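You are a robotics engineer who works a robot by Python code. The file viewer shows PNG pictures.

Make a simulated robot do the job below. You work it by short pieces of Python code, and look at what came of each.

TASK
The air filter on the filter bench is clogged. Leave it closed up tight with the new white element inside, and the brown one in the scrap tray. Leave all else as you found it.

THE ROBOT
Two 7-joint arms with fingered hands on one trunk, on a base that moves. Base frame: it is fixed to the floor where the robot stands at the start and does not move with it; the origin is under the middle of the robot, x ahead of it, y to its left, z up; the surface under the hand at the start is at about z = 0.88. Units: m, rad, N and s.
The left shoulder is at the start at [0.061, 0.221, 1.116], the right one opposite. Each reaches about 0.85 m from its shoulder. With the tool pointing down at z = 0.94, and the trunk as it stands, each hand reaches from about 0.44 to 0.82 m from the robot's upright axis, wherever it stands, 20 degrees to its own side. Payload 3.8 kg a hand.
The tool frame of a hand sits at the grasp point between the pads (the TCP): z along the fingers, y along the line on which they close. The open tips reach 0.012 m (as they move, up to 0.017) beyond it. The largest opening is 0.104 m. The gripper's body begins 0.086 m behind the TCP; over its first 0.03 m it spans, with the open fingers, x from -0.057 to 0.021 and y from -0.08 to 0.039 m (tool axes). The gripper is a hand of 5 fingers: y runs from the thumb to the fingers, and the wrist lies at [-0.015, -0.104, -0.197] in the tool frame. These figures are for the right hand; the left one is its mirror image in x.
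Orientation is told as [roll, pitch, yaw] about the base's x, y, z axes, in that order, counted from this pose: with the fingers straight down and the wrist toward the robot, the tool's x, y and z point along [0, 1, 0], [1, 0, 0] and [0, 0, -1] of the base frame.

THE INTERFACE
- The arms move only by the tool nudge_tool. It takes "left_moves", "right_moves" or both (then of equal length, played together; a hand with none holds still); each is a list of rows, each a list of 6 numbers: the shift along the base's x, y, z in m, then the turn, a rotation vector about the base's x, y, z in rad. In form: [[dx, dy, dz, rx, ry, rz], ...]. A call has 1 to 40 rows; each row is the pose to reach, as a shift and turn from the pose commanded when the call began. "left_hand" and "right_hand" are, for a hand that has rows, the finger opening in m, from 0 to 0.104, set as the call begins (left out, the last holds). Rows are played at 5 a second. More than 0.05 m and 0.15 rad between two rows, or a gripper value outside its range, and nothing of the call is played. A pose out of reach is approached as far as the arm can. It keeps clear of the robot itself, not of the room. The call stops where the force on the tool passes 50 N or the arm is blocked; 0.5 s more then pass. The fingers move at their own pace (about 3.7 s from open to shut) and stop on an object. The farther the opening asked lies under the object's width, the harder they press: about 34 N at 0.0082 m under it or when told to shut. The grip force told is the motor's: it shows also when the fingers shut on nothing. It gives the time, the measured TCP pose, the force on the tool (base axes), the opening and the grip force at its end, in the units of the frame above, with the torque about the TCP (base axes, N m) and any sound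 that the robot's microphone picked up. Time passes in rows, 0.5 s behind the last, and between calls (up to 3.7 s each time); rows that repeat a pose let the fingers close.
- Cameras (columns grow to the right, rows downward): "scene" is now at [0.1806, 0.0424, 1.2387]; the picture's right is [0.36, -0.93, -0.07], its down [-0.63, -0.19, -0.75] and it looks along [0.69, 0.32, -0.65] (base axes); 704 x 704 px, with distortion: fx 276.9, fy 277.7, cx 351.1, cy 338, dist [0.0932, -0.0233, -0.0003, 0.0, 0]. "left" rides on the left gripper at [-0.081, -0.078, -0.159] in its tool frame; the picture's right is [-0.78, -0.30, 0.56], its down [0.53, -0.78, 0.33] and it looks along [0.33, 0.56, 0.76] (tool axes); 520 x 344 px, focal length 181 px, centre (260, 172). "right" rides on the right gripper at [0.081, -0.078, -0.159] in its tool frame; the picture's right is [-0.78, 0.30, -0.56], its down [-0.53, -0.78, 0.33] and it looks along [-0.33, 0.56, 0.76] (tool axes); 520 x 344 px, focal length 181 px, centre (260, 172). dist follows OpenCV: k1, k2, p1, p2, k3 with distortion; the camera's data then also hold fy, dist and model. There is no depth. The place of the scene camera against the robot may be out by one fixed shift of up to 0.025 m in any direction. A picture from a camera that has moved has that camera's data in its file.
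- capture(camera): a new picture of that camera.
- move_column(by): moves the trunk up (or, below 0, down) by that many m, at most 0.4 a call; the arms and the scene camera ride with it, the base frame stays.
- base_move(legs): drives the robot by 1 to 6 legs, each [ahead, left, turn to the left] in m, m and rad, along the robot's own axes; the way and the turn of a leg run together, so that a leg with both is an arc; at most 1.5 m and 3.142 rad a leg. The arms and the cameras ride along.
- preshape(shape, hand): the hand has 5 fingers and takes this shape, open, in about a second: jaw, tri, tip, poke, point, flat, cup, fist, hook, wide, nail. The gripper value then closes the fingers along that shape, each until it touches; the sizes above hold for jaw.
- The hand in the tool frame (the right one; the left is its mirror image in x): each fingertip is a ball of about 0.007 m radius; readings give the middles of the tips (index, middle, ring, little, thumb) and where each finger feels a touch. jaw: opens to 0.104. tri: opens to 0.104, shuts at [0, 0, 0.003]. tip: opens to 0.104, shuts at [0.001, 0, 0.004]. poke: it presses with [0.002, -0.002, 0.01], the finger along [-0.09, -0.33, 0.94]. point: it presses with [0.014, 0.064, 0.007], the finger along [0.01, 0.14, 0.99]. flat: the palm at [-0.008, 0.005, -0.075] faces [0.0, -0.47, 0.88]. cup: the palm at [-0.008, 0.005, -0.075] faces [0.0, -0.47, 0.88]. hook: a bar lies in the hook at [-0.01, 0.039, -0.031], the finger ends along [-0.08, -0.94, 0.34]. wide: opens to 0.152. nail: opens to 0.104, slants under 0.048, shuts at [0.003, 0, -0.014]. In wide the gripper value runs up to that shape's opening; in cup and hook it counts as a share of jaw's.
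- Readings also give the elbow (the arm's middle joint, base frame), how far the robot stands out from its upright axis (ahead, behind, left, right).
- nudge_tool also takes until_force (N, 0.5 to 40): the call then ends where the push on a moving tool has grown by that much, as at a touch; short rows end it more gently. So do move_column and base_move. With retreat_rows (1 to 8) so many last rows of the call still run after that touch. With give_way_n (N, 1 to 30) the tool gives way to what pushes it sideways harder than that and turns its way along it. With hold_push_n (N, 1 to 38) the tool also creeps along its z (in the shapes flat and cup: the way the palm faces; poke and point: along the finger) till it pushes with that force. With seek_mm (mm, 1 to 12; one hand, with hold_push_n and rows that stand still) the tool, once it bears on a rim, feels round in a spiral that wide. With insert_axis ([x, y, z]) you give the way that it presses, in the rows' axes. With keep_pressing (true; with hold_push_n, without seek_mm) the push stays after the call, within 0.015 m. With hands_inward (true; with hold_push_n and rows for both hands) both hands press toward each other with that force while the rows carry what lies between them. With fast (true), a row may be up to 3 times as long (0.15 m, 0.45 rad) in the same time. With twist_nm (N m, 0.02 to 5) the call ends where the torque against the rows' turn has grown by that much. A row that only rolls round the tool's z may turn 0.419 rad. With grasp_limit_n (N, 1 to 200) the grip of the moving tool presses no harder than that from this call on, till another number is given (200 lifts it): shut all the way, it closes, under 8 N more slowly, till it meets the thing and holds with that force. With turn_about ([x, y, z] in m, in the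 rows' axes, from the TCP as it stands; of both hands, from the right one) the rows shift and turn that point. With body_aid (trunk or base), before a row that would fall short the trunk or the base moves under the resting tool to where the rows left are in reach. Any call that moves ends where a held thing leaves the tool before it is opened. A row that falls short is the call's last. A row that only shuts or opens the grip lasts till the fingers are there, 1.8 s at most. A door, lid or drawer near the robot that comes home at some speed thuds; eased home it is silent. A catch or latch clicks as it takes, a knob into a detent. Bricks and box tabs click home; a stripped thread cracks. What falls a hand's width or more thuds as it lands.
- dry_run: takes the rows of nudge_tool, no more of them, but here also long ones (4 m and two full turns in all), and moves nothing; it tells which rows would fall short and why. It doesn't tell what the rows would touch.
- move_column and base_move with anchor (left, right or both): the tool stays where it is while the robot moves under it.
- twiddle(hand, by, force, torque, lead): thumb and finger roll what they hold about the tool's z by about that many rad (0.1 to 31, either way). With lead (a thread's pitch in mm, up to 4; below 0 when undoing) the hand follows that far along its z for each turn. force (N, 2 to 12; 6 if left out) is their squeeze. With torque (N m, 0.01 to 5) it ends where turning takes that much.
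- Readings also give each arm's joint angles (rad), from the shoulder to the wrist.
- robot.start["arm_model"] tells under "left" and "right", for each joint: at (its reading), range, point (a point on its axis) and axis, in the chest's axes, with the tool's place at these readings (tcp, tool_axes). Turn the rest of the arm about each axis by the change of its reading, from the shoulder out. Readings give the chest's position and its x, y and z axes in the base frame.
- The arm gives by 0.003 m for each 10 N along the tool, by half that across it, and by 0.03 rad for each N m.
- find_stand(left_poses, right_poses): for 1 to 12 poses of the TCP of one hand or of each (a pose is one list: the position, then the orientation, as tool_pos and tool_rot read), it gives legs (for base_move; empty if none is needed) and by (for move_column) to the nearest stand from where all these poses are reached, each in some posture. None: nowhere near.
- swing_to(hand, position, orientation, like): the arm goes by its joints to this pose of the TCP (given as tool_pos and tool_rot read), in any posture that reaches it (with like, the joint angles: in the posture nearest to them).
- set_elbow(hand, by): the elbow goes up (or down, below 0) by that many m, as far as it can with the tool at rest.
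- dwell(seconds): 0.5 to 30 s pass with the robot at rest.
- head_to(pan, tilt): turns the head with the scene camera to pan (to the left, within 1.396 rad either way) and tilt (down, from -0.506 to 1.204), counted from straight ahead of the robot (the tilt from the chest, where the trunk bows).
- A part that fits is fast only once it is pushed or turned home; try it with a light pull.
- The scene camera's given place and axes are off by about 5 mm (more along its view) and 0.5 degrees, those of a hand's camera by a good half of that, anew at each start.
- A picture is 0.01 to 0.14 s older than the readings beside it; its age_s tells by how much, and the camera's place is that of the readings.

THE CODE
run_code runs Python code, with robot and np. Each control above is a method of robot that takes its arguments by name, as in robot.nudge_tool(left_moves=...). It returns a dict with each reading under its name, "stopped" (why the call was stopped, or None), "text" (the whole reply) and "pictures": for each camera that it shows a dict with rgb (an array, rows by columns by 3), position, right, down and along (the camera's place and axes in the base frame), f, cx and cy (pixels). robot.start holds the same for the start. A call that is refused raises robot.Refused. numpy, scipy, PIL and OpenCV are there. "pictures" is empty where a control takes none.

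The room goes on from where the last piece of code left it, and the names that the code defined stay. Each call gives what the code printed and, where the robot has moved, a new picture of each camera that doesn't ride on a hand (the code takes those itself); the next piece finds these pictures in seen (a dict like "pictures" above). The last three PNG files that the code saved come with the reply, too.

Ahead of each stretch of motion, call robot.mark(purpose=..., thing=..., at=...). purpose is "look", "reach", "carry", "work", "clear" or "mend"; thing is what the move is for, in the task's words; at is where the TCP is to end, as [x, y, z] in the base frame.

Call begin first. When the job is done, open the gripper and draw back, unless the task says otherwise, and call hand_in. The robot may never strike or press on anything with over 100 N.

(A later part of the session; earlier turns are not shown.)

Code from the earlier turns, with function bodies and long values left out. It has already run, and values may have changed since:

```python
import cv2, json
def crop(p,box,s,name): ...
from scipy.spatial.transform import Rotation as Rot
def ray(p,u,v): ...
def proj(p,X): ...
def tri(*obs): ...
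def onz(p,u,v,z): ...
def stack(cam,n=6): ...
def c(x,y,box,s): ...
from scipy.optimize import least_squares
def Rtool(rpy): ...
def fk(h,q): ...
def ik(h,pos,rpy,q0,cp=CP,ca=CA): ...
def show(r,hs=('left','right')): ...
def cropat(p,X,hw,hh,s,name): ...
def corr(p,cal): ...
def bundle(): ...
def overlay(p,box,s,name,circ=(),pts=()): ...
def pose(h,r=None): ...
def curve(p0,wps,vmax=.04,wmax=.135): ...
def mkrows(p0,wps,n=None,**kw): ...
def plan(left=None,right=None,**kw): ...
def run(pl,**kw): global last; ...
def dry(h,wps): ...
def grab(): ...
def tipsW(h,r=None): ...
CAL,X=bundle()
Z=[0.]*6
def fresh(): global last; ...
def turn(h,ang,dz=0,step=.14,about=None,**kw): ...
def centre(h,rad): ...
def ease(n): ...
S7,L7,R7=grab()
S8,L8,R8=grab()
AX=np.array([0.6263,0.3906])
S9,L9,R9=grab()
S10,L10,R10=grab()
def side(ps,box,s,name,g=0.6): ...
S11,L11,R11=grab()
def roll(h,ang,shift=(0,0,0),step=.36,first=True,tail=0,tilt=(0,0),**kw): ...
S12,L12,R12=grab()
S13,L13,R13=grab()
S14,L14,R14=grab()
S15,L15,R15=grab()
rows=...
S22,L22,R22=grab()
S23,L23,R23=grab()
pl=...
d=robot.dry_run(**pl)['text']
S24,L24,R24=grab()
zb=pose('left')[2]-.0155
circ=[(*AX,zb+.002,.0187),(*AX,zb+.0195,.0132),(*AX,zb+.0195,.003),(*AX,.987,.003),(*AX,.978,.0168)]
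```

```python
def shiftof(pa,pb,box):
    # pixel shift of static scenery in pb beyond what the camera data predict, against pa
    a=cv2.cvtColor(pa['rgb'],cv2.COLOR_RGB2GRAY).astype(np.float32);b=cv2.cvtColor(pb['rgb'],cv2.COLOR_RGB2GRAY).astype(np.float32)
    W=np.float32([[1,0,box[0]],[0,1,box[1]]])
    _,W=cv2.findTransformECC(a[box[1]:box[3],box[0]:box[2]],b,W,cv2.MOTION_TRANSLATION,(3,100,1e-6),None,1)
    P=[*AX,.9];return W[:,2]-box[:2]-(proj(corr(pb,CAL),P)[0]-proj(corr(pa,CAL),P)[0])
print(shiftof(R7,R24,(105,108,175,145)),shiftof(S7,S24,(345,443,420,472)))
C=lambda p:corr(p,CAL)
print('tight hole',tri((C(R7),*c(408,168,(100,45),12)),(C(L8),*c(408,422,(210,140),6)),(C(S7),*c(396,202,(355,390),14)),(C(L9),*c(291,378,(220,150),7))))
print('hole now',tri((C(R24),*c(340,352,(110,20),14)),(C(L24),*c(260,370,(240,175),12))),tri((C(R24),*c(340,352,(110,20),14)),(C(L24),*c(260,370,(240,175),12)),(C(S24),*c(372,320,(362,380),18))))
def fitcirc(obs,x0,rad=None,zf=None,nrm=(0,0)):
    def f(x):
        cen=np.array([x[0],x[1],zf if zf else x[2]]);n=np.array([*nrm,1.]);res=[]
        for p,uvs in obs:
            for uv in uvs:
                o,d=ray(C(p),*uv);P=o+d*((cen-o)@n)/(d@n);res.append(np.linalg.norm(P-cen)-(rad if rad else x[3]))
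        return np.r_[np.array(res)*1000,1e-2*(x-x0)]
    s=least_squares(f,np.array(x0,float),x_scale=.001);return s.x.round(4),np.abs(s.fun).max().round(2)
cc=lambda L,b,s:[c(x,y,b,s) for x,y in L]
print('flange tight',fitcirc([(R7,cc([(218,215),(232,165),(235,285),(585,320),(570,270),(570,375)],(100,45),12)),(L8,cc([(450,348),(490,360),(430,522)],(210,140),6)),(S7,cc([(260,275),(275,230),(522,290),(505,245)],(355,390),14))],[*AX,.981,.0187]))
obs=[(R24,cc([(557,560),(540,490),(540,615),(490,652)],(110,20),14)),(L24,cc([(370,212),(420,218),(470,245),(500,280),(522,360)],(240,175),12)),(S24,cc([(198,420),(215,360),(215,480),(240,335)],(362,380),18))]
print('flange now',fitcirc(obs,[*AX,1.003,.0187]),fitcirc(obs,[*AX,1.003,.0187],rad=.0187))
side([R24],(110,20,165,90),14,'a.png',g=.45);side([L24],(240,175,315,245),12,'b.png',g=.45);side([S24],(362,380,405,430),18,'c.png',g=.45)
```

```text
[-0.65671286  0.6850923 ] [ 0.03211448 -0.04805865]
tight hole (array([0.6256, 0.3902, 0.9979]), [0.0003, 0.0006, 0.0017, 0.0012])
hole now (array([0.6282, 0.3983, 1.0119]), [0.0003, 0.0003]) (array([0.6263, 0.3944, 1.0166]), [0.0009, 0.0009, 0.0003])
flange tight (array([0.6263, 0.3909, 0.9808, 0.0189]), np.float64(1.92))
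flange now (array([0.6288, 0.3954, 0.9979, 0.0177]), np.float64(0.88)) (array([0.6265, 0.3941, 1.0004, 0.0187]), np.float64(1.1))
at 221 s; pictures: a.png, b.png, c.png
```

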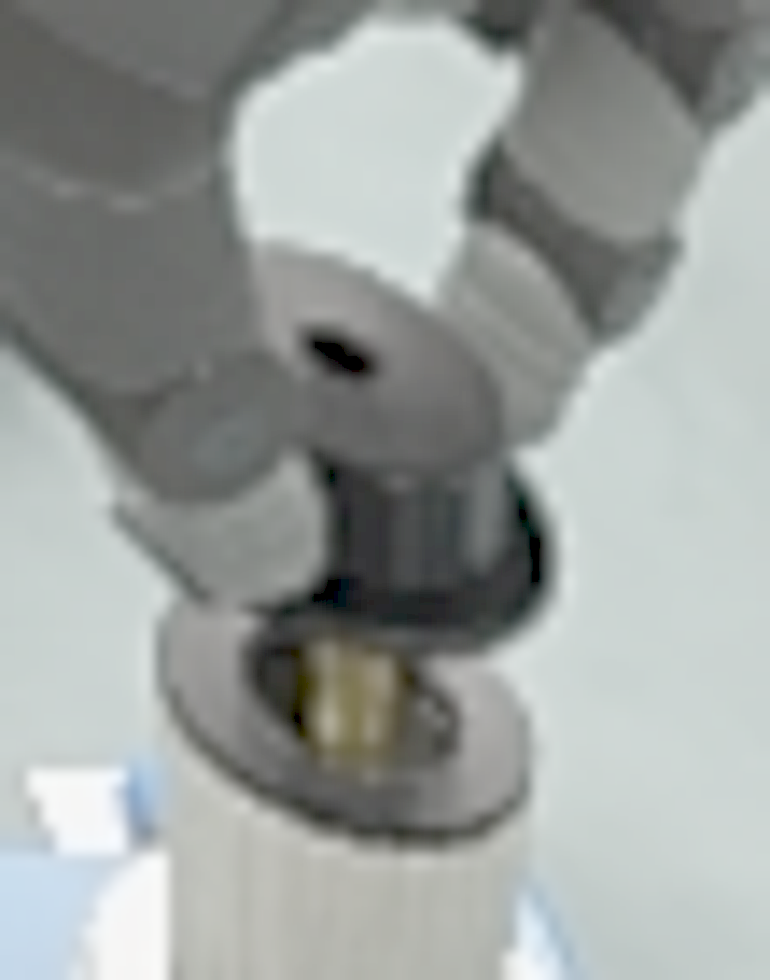

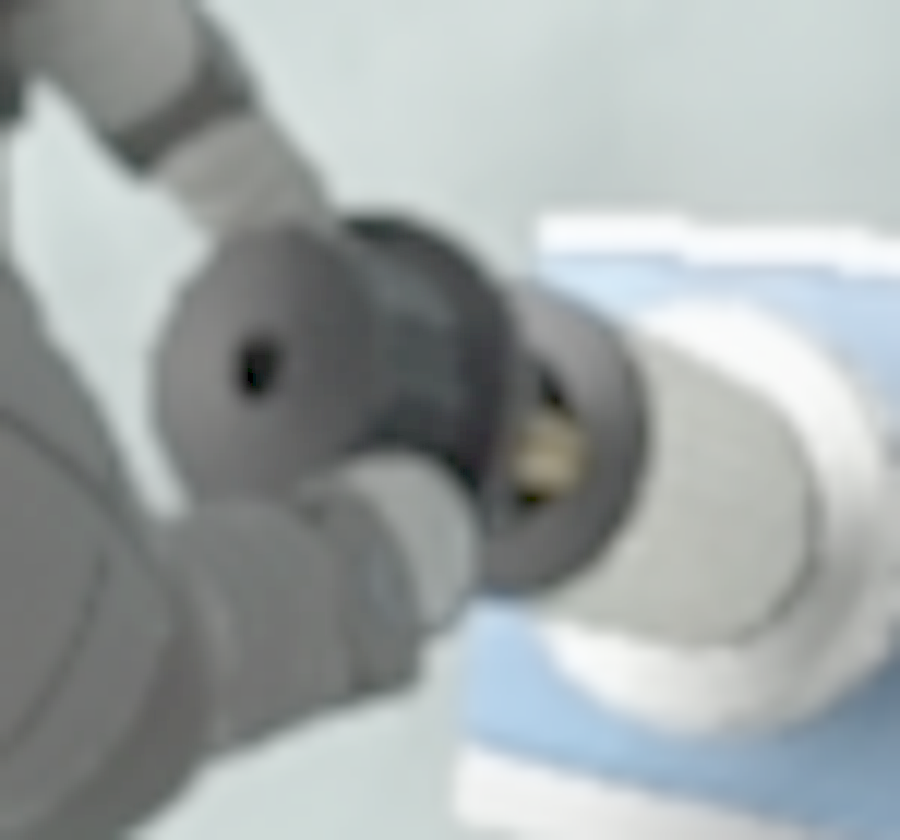

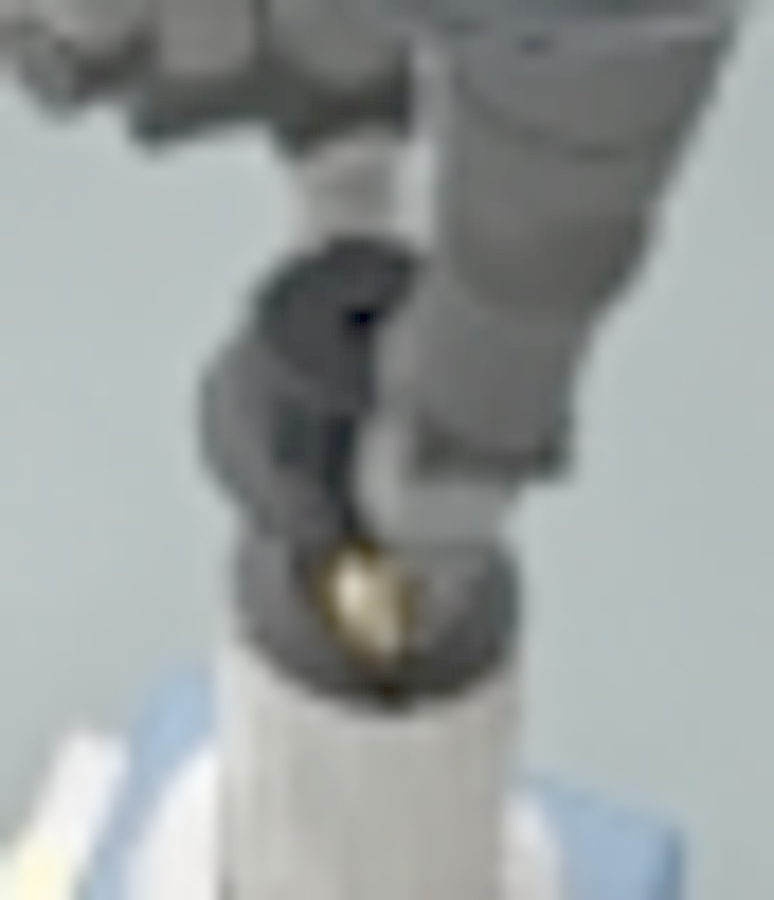

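```python
H0=np.array([*AX,.998])
oR=np.array(c(408,168,(100,45),12))-proj(C(R7),H0)[0]+shiftof(R7,R24,(105,108,175,145))
oS=np.array(c(396,202,(355,390),14))-proj(C(S7),H0)[0]
oL=np.array([-7,-7])/12.
print(oR,oS,oL)
print('hole',tri((C(R24),*(np.array(c(340,352,(110,20),14))-oR)),(C(L24),*(np.array(c(260,370,(240,175),12))-oL)),(C(S24),*(np.array(c(372,320,(362,380),18))-oS))))
obs2=[(p,[np.array(uv)-o for uv in uvs]) for (p,uvs),o in zip(obs,(oR,oL,oS))]
for nr in [(0,0),(-.05,0),(0,.05),(-.05,.05),(-.05,.1),(0,-.05),(.05,0)]: print(nr,fitcirc(obs2,[*AX,1.003,.0187],rad=.0185,nrm=nr))
knob=[(R24,cc([(280,243),(350,255),(430,298),(485,360),(503,420),(440,470),(370,463)],(110,20),14)),(L24,cc([(155,390),(175,300),(230,240),(170,470),(372,330),(360,420)],(240,175),12)),(S24,cc([(360,235),(300,255),(255,320),(300,385)],(362,380),18))]
knob=[(p,[np.array(uv)-o for uv in uvs]) for (p,uvs),o in zip(knob,(oR,oL,oS))]
for nr in [(0,0),(-.05,0),(0,.05),(-.05,.05),(-.05,.1),(-.05,.15),(0,-.05)]: print(nr,fitcirc(knob,[*AX,1.018,.013],nrm=nr))
```

```text
[-0.77937726  0.99635129] [-0.67187276  0.56733345] [-0.58333333 -0.58333333]
hole (array([0.6257, 0.3928, 1.019 ]), [0.0003, 0.0003, 0.0])
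(0, 0) (array([0.6261, 0.3928, 1.003 , 0.0187]), np.float64(0.77))
(-0.05, 0) (array([0.626 , 0.3926, 1.0029, 0.0187]), np.float64(0.55))
(0, 0.05) (array([0.6264, 0.3928, 1.0027, 0.0187]), np.float64(1.01))
(-0.05, 0.05) (array([0.6263, 0.3927, 1.0025, 0.0187]), np.float64(0.86))
(-0.05, 0.1) (array([0.6267, 0.3928, 1.0019, 0.0187]), np.float64(1.32))
(0, -0.05) (array([0.626 , 0.3929, 1.0031, 0.0187]), np.float64(0.9))
(0.05, 0) (array([0.6264, 0.393 , 1.003 , 0.0187]), np.float64(1.15))
(0, 0) (array([0.6265, 0.393 , 1.0186, 0.0124]), np.float64(1.09))
(-0.05, 0) (array([0.6263, 0.3929, 1.0186, 0.0122]), np.float64(0.88))
(0, 0.05) (array([0.6261, 0.3926, 1.0191, 0.0127]), np.float64(1.02))
(-0.05, 0.05) (array([0.6259, 0.3925, 1.0191, 0.0125]), np.float64(0.83))
(-0.05, 0.1) (array([0.6254, 0.3921, 1.0197, 0.0129]), np.float64(1.18))
(-0.05, 0.15) (array([0.6249, 0.3916, 1.0203, 0.0134]), np.float64(1.65))
(0, -0.05) (array([0.6268, 0.3934, 1.0181, 0.0121]), np.float64(1.15))
at 221 s; pictures: none, as the robot has not moved
```

```python
rows=[[0,-.001,-.002,0,0,0],[0,-.002,-.005,0,0,0]]+[[0,-.002,-z,0,0,0] for z in (.008,.011,.013,.015,.017,.019,.021,.023,.025)]
r=run(dict(left_moves=rows),until_force=2)
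S25,L25,R25=grab()
side([R12,R25],(115,40,160,110),11,'a.png');side([L12,L25],(245,180,305,235),9,'b.png');side([S12,S25],(365,390,400,440),14,'c.png')
```

```text
t 223.3 stopped: stopped in row 9 (left hand): the force on the tool changed by as much as was asked; the commanded pose now lies on the row's line, as far along as the tool got
left pos [0.6281, 0.3886, 0.9994] rot [0.001, -0.007, 0.403] F [-0.4, -0.4, 1.2] T [0.0, 0.01, 0.0] open 0.0191 grip 11.5
  left_touch [[0.0008, 0.0143, 0.0052], None, None, None, [0.0014, -0.0145, 0.0044]]
  left joints allow a turn about the tool's z of [4.189, -1.571]
  stopped in row 9 (left hand) the force on the tool changed by as much as was asked; the commanded pose now lies on the row's line, as far along as the tool got
at 223 s; pictures: scene, a.png, b.png, c.png
```

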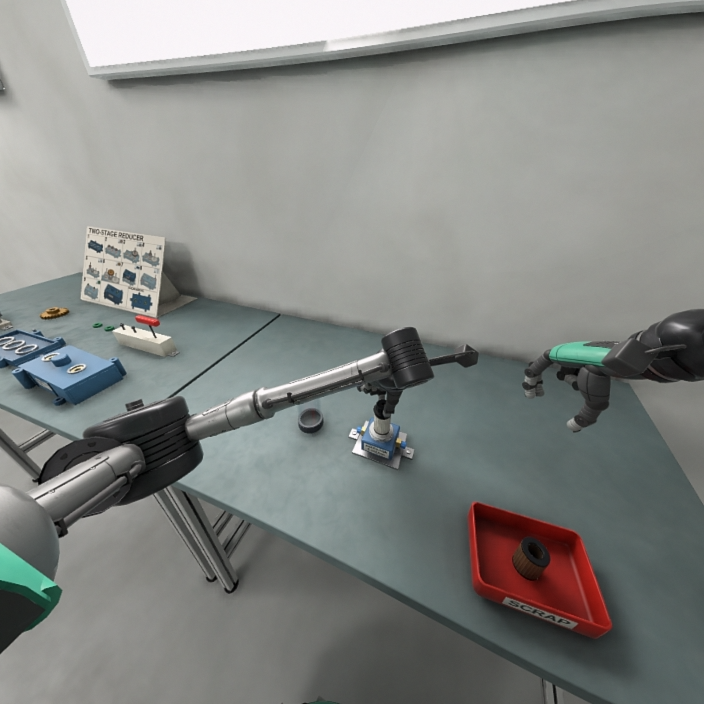

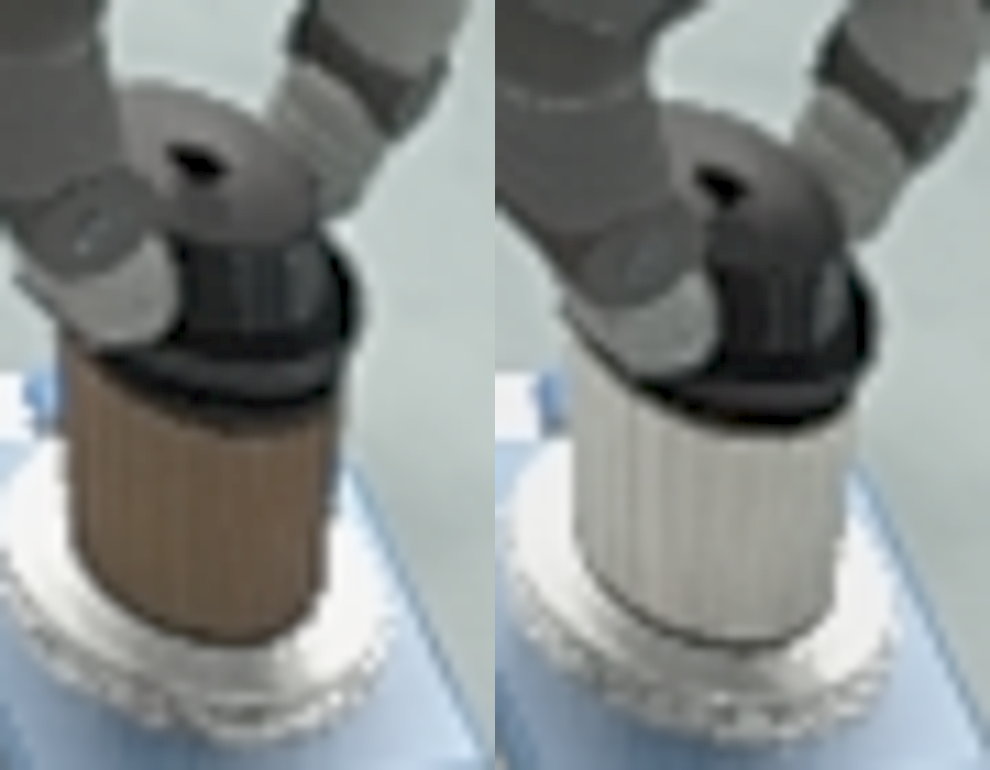

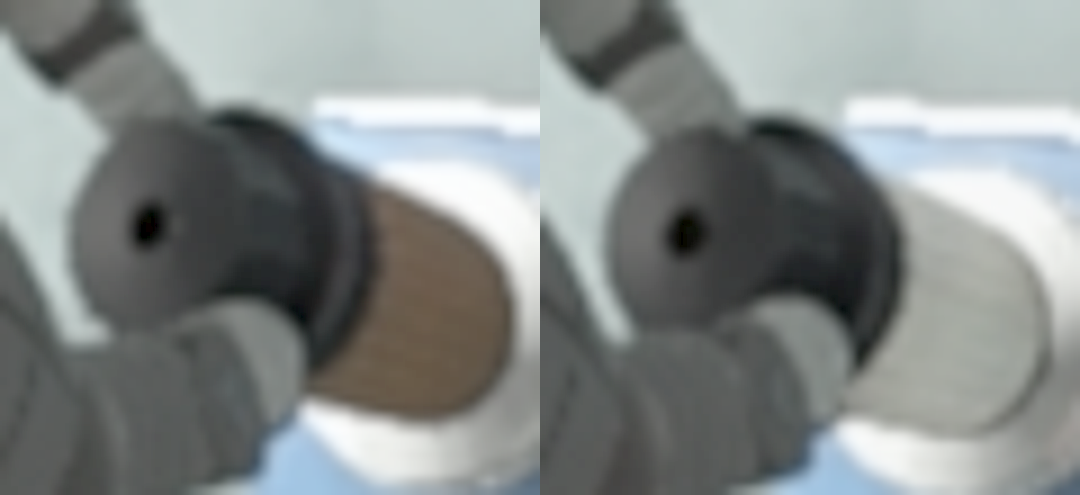

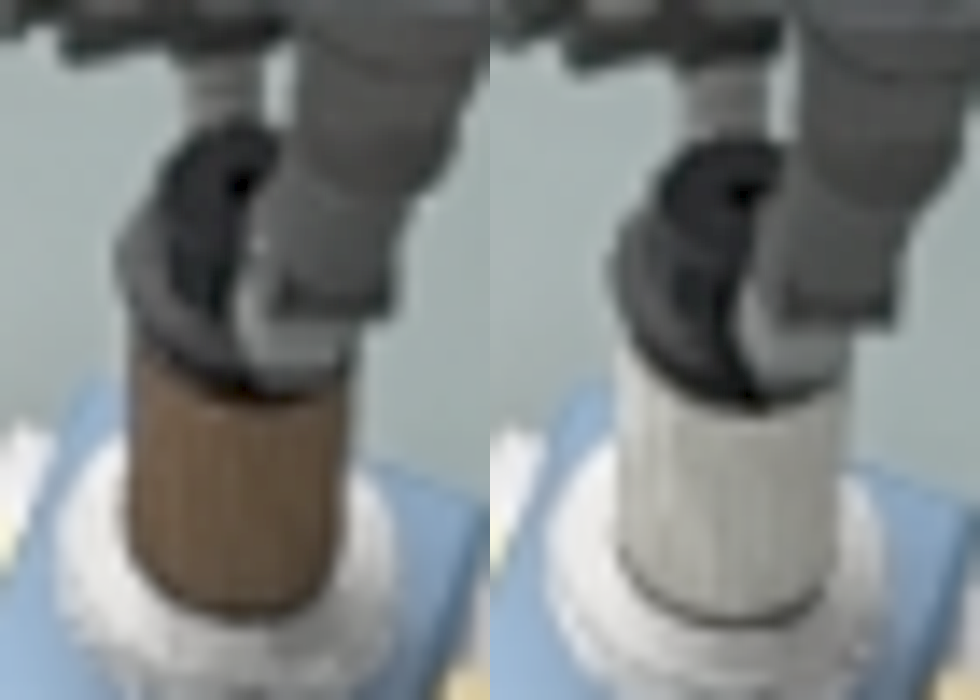

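```python
robot.mark(purpose='work',thing='element nut',at=[*AX,.994])
r=roll('left',-2.9,shift=(-.0005,.0015,0),step=.24,first=True,hold_push_n=2.5,twist_nm=.15)
totn=2.9
S26,L26,R26=grab()
side([R25,R26],(115,40,160,110),11,'a.png');side([L11,L26],(245,180,305,235),9,'b.png');side([S10,S26],(365,390,400,440),14,'c.png')
```

```text
t 226.5 stopped: None
left pos [0.6259, 0.3916, 0.9978] rot [0.006, -0.009, -2.497] F [-5.1, 3.5, 2.4] T [0.0, -0.01, 0.02] open 0.0193 grip 12.7
  left_touch [[0.001, 0.014, 0.0049], None, None, None, [-0.0001, -0.0142, 0.0045]]
  left joints allow a turn about the tool's z of [1.222, -4.538]
at 226 s; pictures: scene, a.png, b.png, c.png
```

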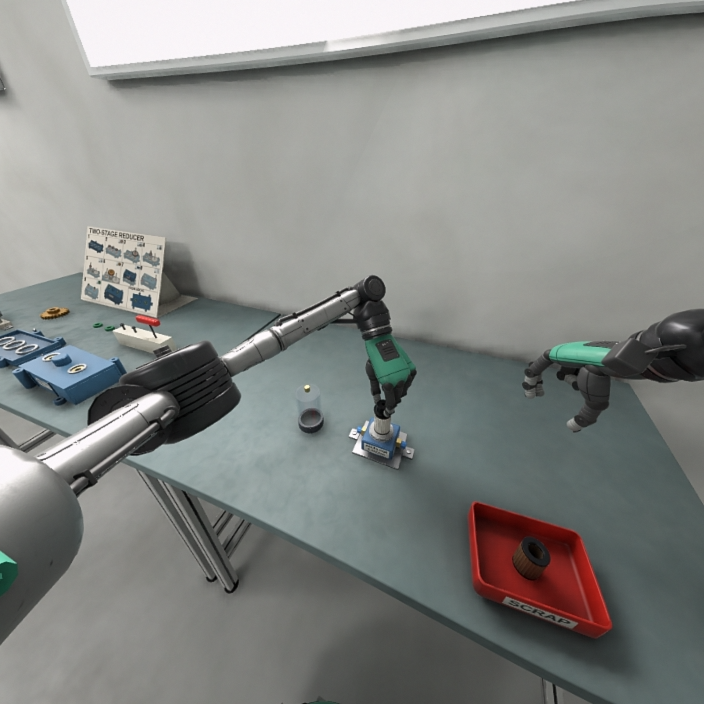

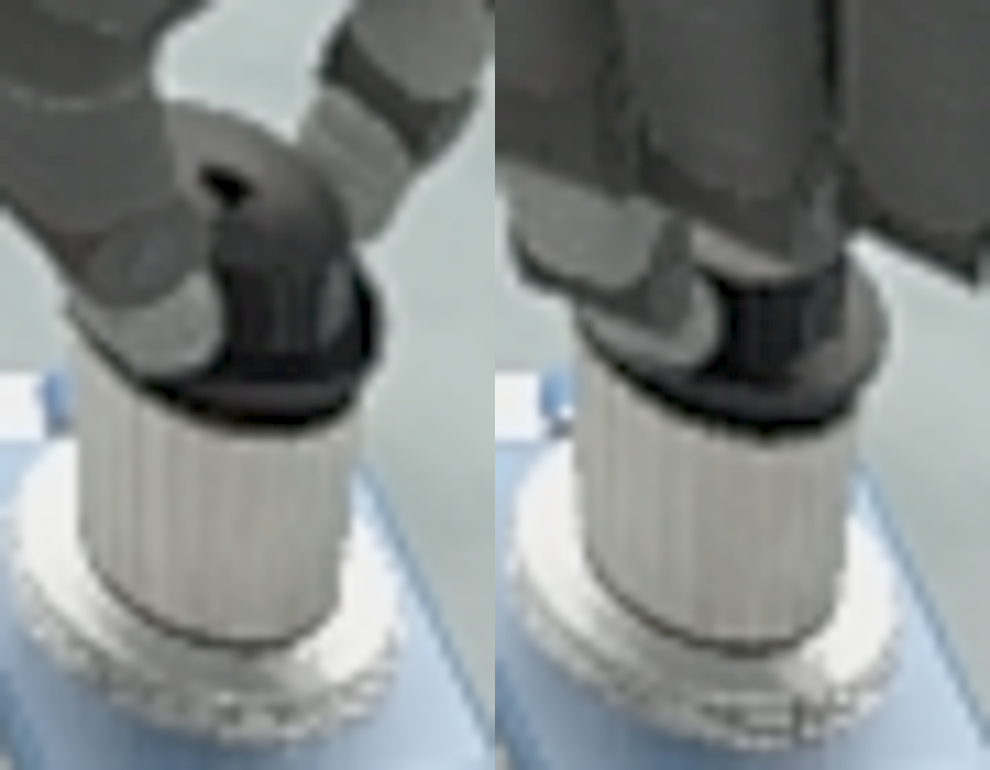

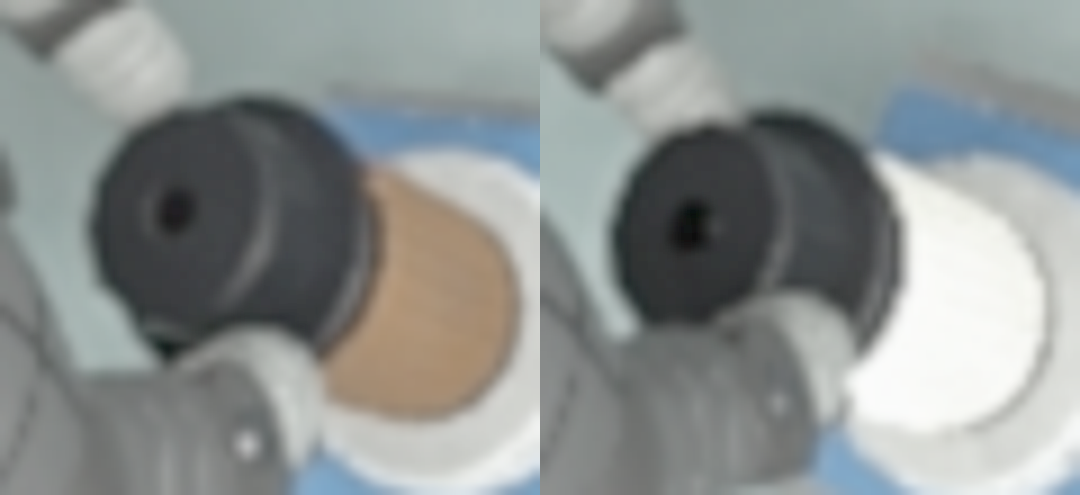

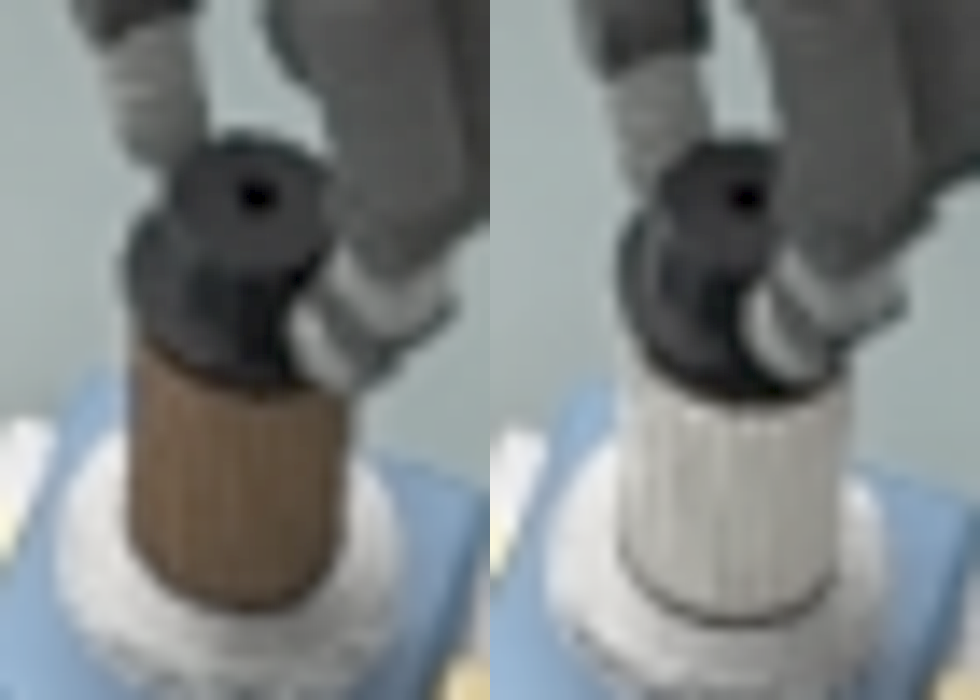

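```python
r=roll('left',2.9,shift=(-.001,.0003,0),tilt=(-.002,.005),left_hand=.036)
p=pose('left')
r=roll('left',-2.9,step=.28,left_hand=0.,grasp_limit_n=12,hold_push_n=2,twist_nm=.15);totn+=2.9
r=run(dict(left_moves=[[0,0,.0015*i,0,0,0] for i in range(1,5)]),until_force=5)
S27,L27,R27=grab()
side([R26,R27],(115,40,160,110),11,'a.png');side([L26,L27],(245,180,305,235),9,'b.png');side([S26,S27],(365,390,400,440),14,'c.png')
```

```text
t 230.2 stopped: None
left pos [0.6255, 0.3895, 0.9987] rot [-0.001, -0.011, 0.401] F [0.3, -1.2, 0.5] T [-0.01, -0.01, 0.01] open 0.0354 grip 0.1
  left joints allow a turn about the tool's z of [4.189, -1.571]
t 234.3 stopped: None
left pos [0.6263, 0.3903, 0.997] rot [0.006, -0.017, -2.501] F [1.2, 1.9, 1.8] T [0.09, -0.04, 0.05] open 0.0215 grip 12.4
  left_touch [[-0.0001, 0.0128, 0.0034], None, None, None, [-0.0011, -0.0144, 0.0052]]
  left joints allow a turn about the tool's z of [1.222, -4.538]
t 235.6 stopped: stopped in row 4 (left hand): the force on the tool changed by as much as was asked; the commanded pose now lies on the row's line, as far along as the tool got
left pos [0.6265, 0.3906, 0.9975] rot [0.001, -0.012, -2.497] F [-2.4, 2.0, 0.2] T [0.0, 0.01, 0.07] open 0.0203 grip 12.0
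  left_touch [[0.0005, 0.0132, 0.0042], None, None, None, [0.0, -0.0126, 0.0042]]
  left joints allow a turn about the tool's z of [1.222, -4.538]
  stopped in row 4 (left hand) the force on the tool changed by as much as was asked; the commanded pose now lies on the row's line, as far along as the tool got
at 236 s; pictures: scene, a.png, b.png, c.png
```

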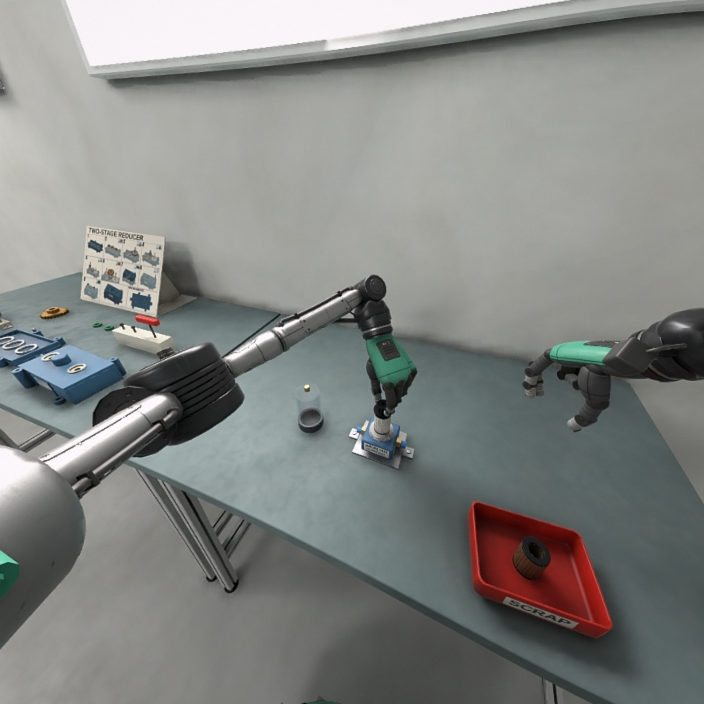

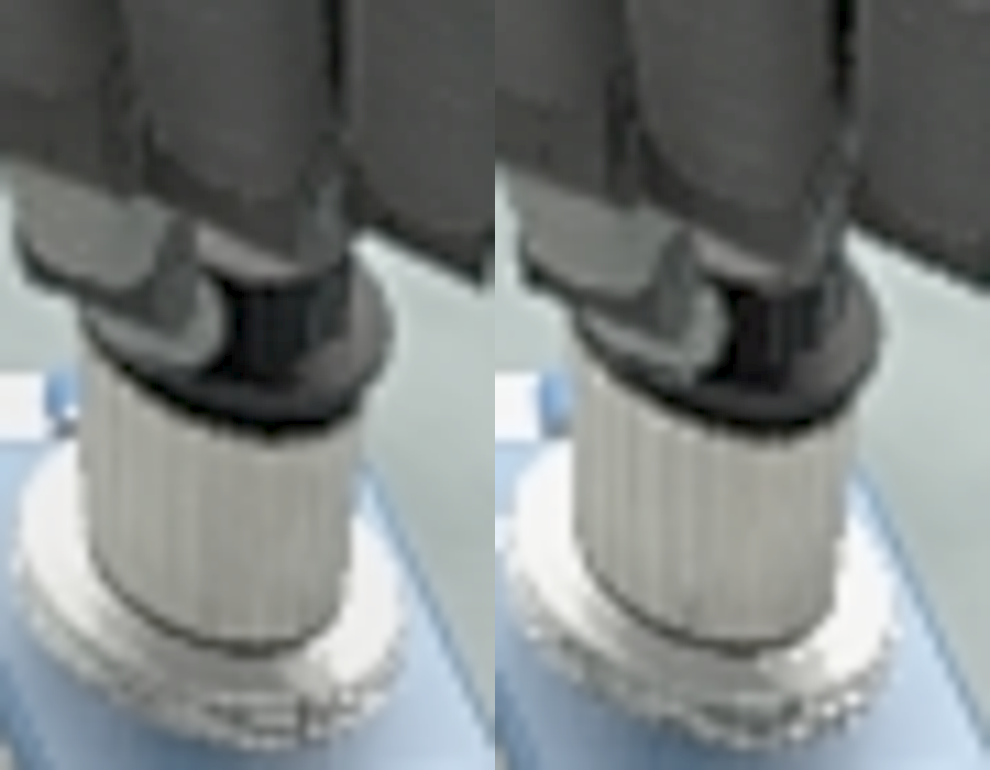

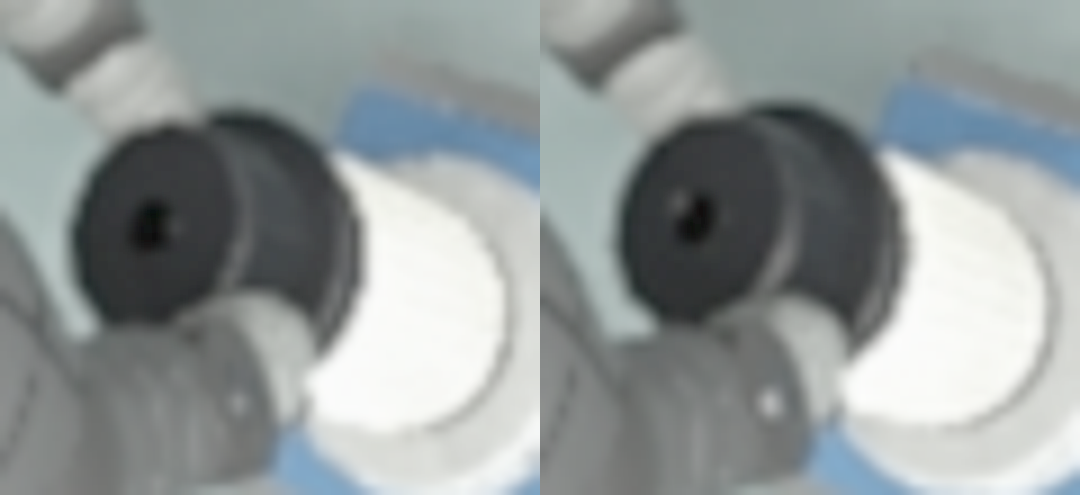

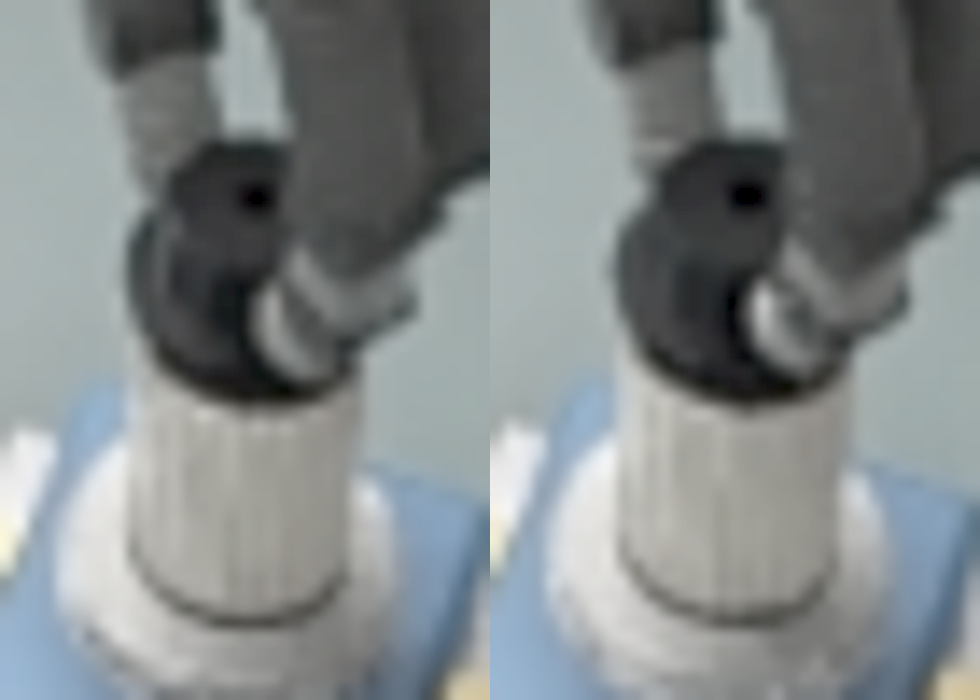

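```python
for k in range(3):
    r=roll('left',2.9,shift=(0,0,-.0005 if k==0 else .0005),tilt=(0,.009) if k==0 else (0,0),left_hand=.036)
    r=roll('left',-2.9,shift=(0,0,-.001),step=.28,left_hand=0.,grasp_limit_n=14,twist_nm=.15);totn+=.4-pose('left')[5]
    print('total',totn)
    if r['stopped'] or r['left_ft_torque'][2]>.1:break
S28,L28,R28=grab()
side([R27,R28],(115,40,160,110),11,'a.png');side([L27,L28],(245,180,305,235),9,'b.png');side([S27,S28],(365,390,400,440),14,'c.png')
```

```text
t 238.1 stopped: None
left pos [0.6274, 0.3894, 1.0001] rot [-0.007, -0.017, 0.4] F [0.2, 0.7, -0.6] T [0.0, -0.01, 0.02] open 0.0372 grip 0.1
  left joints allow a turn about the tool's z of [4.189, -1.571]
t 241.9 stopped: None
left pos [0.624, 0.3895, 0.9982] rot [-0.002, -0.022, -2.488] F [-4.2, 2.5, 1.3] T [0.0, 0.01, 0.0] open 0.0229 grip 14.0
  left_touch [[0.0014, 0.0129, 0.0036], None, None, None, [-0.0002, -0.0141, 0.0012]]
  left joints allow a turn about the tool's z of [1.222, -4.538]
total 8.687999999999999
t 245.2 stopped: None
left pos [0.6256, 0.3905, 0.998] rot [-0.006, -0.014, 0.409] F [-0.4, 0.3, -1.1] T [-0.01, 0.0, 0.01] open 0.0346 grip 0.1
  left joints allow a turn about the tool's z of [4.189, -1.571]
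t 249.0 stopped: None
left pos [0.6257, 0.39, 0.9972] rot [-0.002, -0.018, -2.495] F [-1.2, 1.6, 0.1] T [0.0, 0.05, 0.02] open 0.0218 grip 14.0
  left_touch [[-0.001, 0.0127, 0.0038], None, None, None, [-0.0017, -0.0132, 0.003]]
  left joints allow a turn about the tool's z of [1.222, -4.538]
total 11.582999999999998
t 252.3 stopped: None
left pos [0.6269, 0.3896, 0.9966] rot [-0.009, -0.016, 0.403] F [-1.3, 0.3, 0.0] T [0.0, -0.01, 0.0] open 0.036 grip 0.1
  left joints allow a turn about the tool's z of [4.189, -1.571]
t 256.2 stopped: None
left pos [0.6252, 0.3901, 0.996] rot [0.001, -0.021, -2.5] F [-0.1, 2.0, 0.4] T [0.01, 0.01, 0.05] open 0.0218 grip 14.0
  left_touch [[0.0012, 0.013, 0.0043], None, None, None, [-0.0009, -0.0145, 0.0022]]
  left joints allow a turn about the tool's z of [1.222, -4.538]
total 14.482999999999999
at 256 s; pictures: scene, a.png, b.png, c.png
```

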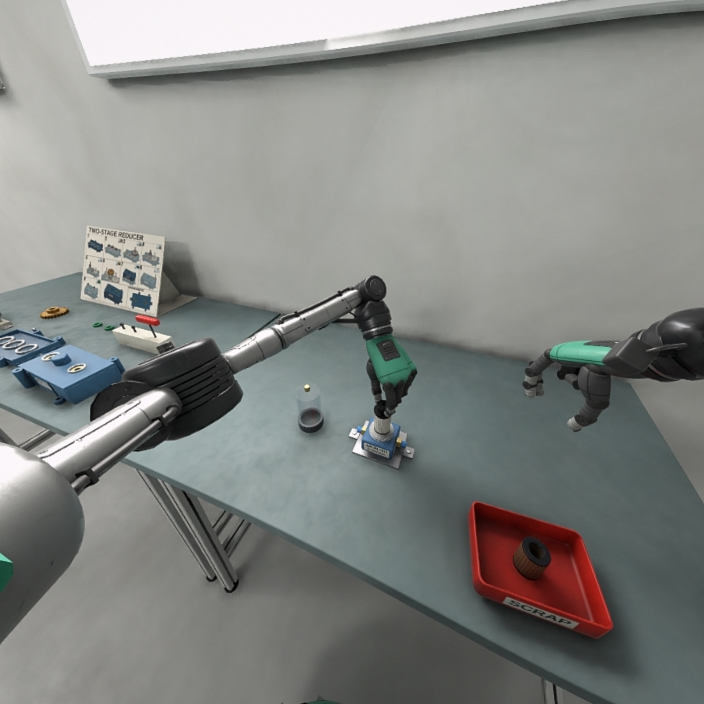

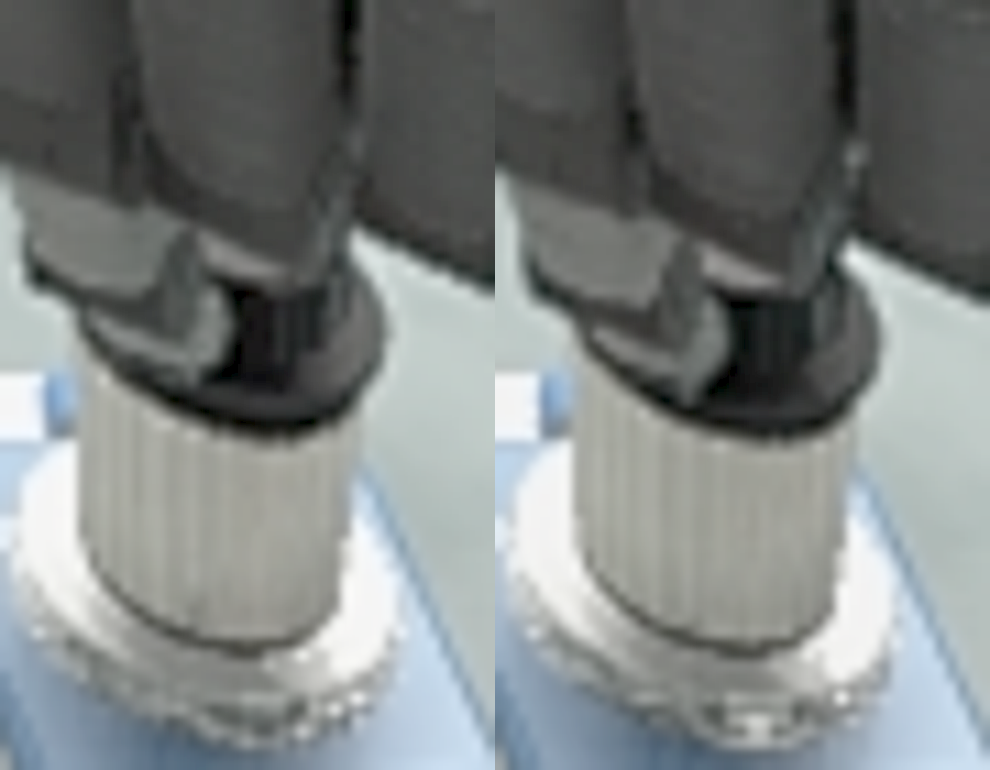

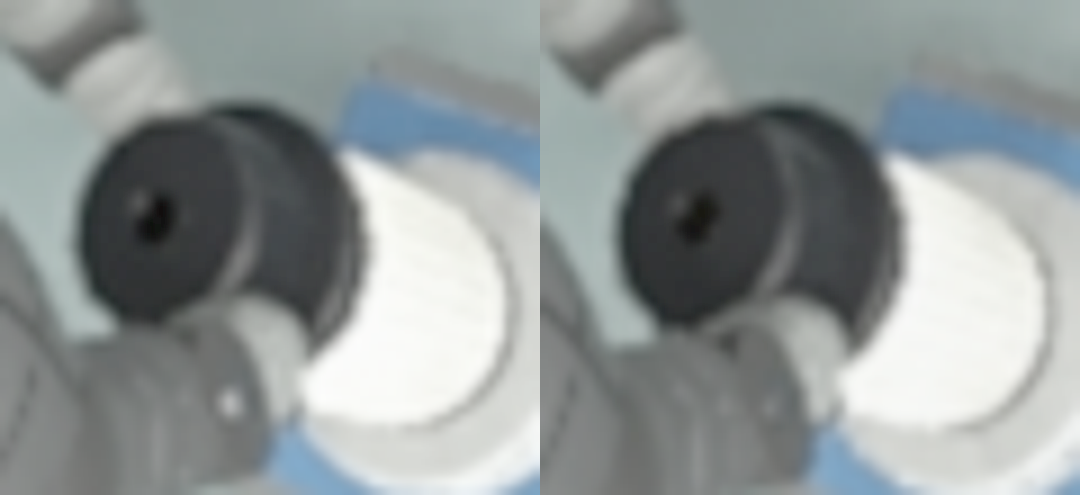

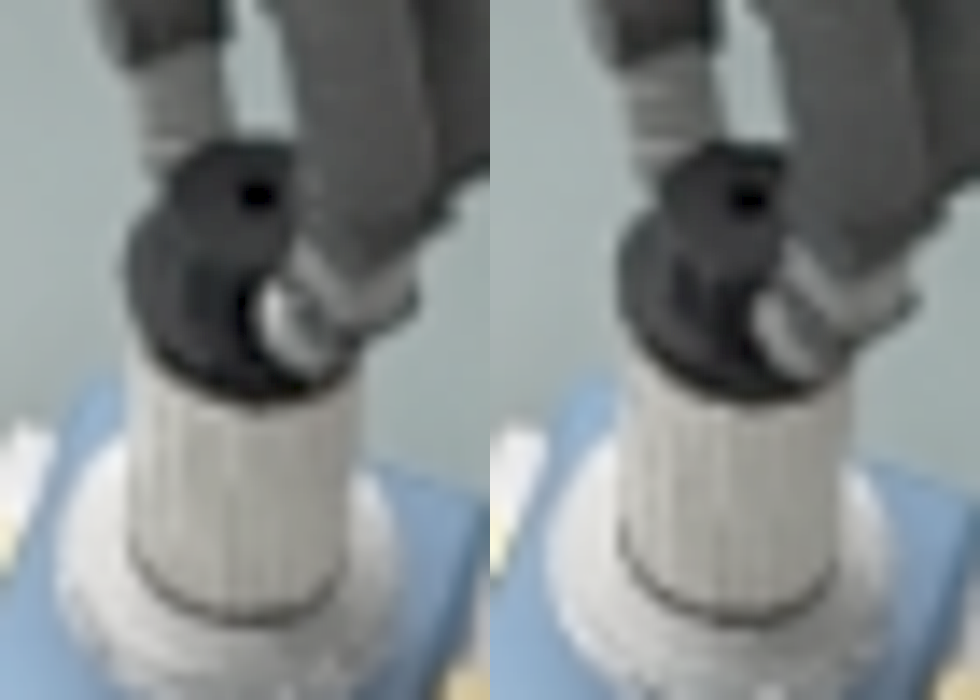

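```python
def level(h,f=1.):
    p=pose(h);return tuple((Rot.from_rotvec([0,0,p[5]]).apply([-p[3]*f,-p[4]*f,0])[:2]).tolist())
for k in range(4):
    r=roll('left',.4-pose('left')[5],shift=(0,0,.0006),tilt=(.0064,-.0152) if k==0 else (0,0),left_hand=.036)
    r=roll('left',-2.9,shift=(0,0,-.001),step=.28 if totn<19 else .2,left_hand=0.,grasp_limit_n=14,twist_nm=.13);totn+=.4-pose('left')[5]
    print('total',totn)
    if r['stopped'] or r['left_ft_torque'][2]>.1:break
S29,L29,R29=grab()
side([R7,R29],(115,40,160,110),11,'a.png');side([L9,L29],(245,180,305,235),9,'b.png');side([S7,S29],(365,390,400,440),14,'c.png')
```

```text
t 258.6 stopped: None
left pos [0.6249, 0.3901, 0.9965] rot [-0.002, 0.004, 0.403] F [0.1, 0.5, -0.1] T [-0.05, 0.02, -0.02] open 0.0359 grip 0.0
  left joints allow a turn about the tool's z of [4.189, -1.571]
t 262.4 stopped: None
left pos [0.6265, 0.3909, 0.997] rot [0.011, 0.0, -2.497] F [-0.5, 2.4, 3.0] T [0.04, 0.01, 0.01] open 0.0197 grip 14.5
  left_touch [[-0.0012, 0.0139, 0.0054], None, None, None, [-0.0002, -0.0134, 0.0027]]
  left joints allow a turn about the tool's z of [1.222, -4.363]
total 17.38
t 265.7 stopped: None
left pos [0.6257, 0.3901, 0.9974] rot [0.0, -0.002, 0.4] F [0.1, 1.1, -0.2] T [0.03, -0.01, 0.02] open 0.036 grip 0.1
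  left joints allow a turn about the tool's z of [4.189, -1.571]
t 269.6 stopped: None
left pos [0.6265, 0.3905, 0.9957] rot [0.0, -0.002, -2.502] F [0.8, 0.1, 0.3] T [0.01, 0.0, 0.0] open 0.0213 grip 13.8
  left_touch [[0.0001, 0.0134, 0.0039], None, None, None, [-0.0012, -0.0137, 0.0026]]
  left joints allow a turn about the tool's z of [1.222, -4.538]
total 20.282
t 272.9 stopped: None
left pos [0.6268, 0.3906, 0.9964] rot [-0.01, 0.0, 0.408] F [-0.4, -0.5, 1.1] T [-0.02, 0.0, 0.0] open 0.0356 grip 0.1
  left joints allow a turn about the tool's z of [4.189, -1.571]
t 277.6 stopped: None
left pos [0.6252, 0.3909, 0.9953] rot [0.003, -0.005, -2.5] F [-0.5, 1.6, 1.1] T [0.0, 0.0, 0.01] open 0.0199 grip 14.0
  left_touch [[-0.0008, 0.0144, 0.0047], None, None, None, [-0.0004, -0.0133, 0.003]]
  left joints allow a turn about the tool's z of [1.222, -4.538]
total 23.182
t 280.9 stopped: None
left pos [0.6267, 0.3912, 0.9959] rot [-0.002, 0.001, 0.402] F [0.2, -0.1, 0.6] T [-0.01, -0.02, 0.01] open 0.0359 grip 0.1
  left joints allow a turn about the tool's z of [4.189, -1.571]
t 285.6 stopped: None
left pos [0.6268, 0.3891, 0.995] rot [-0.001, 0.001, -2.5] F [0.1, -0.5, 0.7] T [-0.03, 0.05, 0.05] open 0.0194 grip 13.5
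  left_touch [[-0.0003, 0.0121, 0.0038], None, None, None, [-0.0029, -0.015, 0.0023]]
  left joints allow a turn about the tool's z of [1.222, -4.538]
total 26.081999999999997
at 286 s; pictures: scene, a.png, b.png, c.png
```

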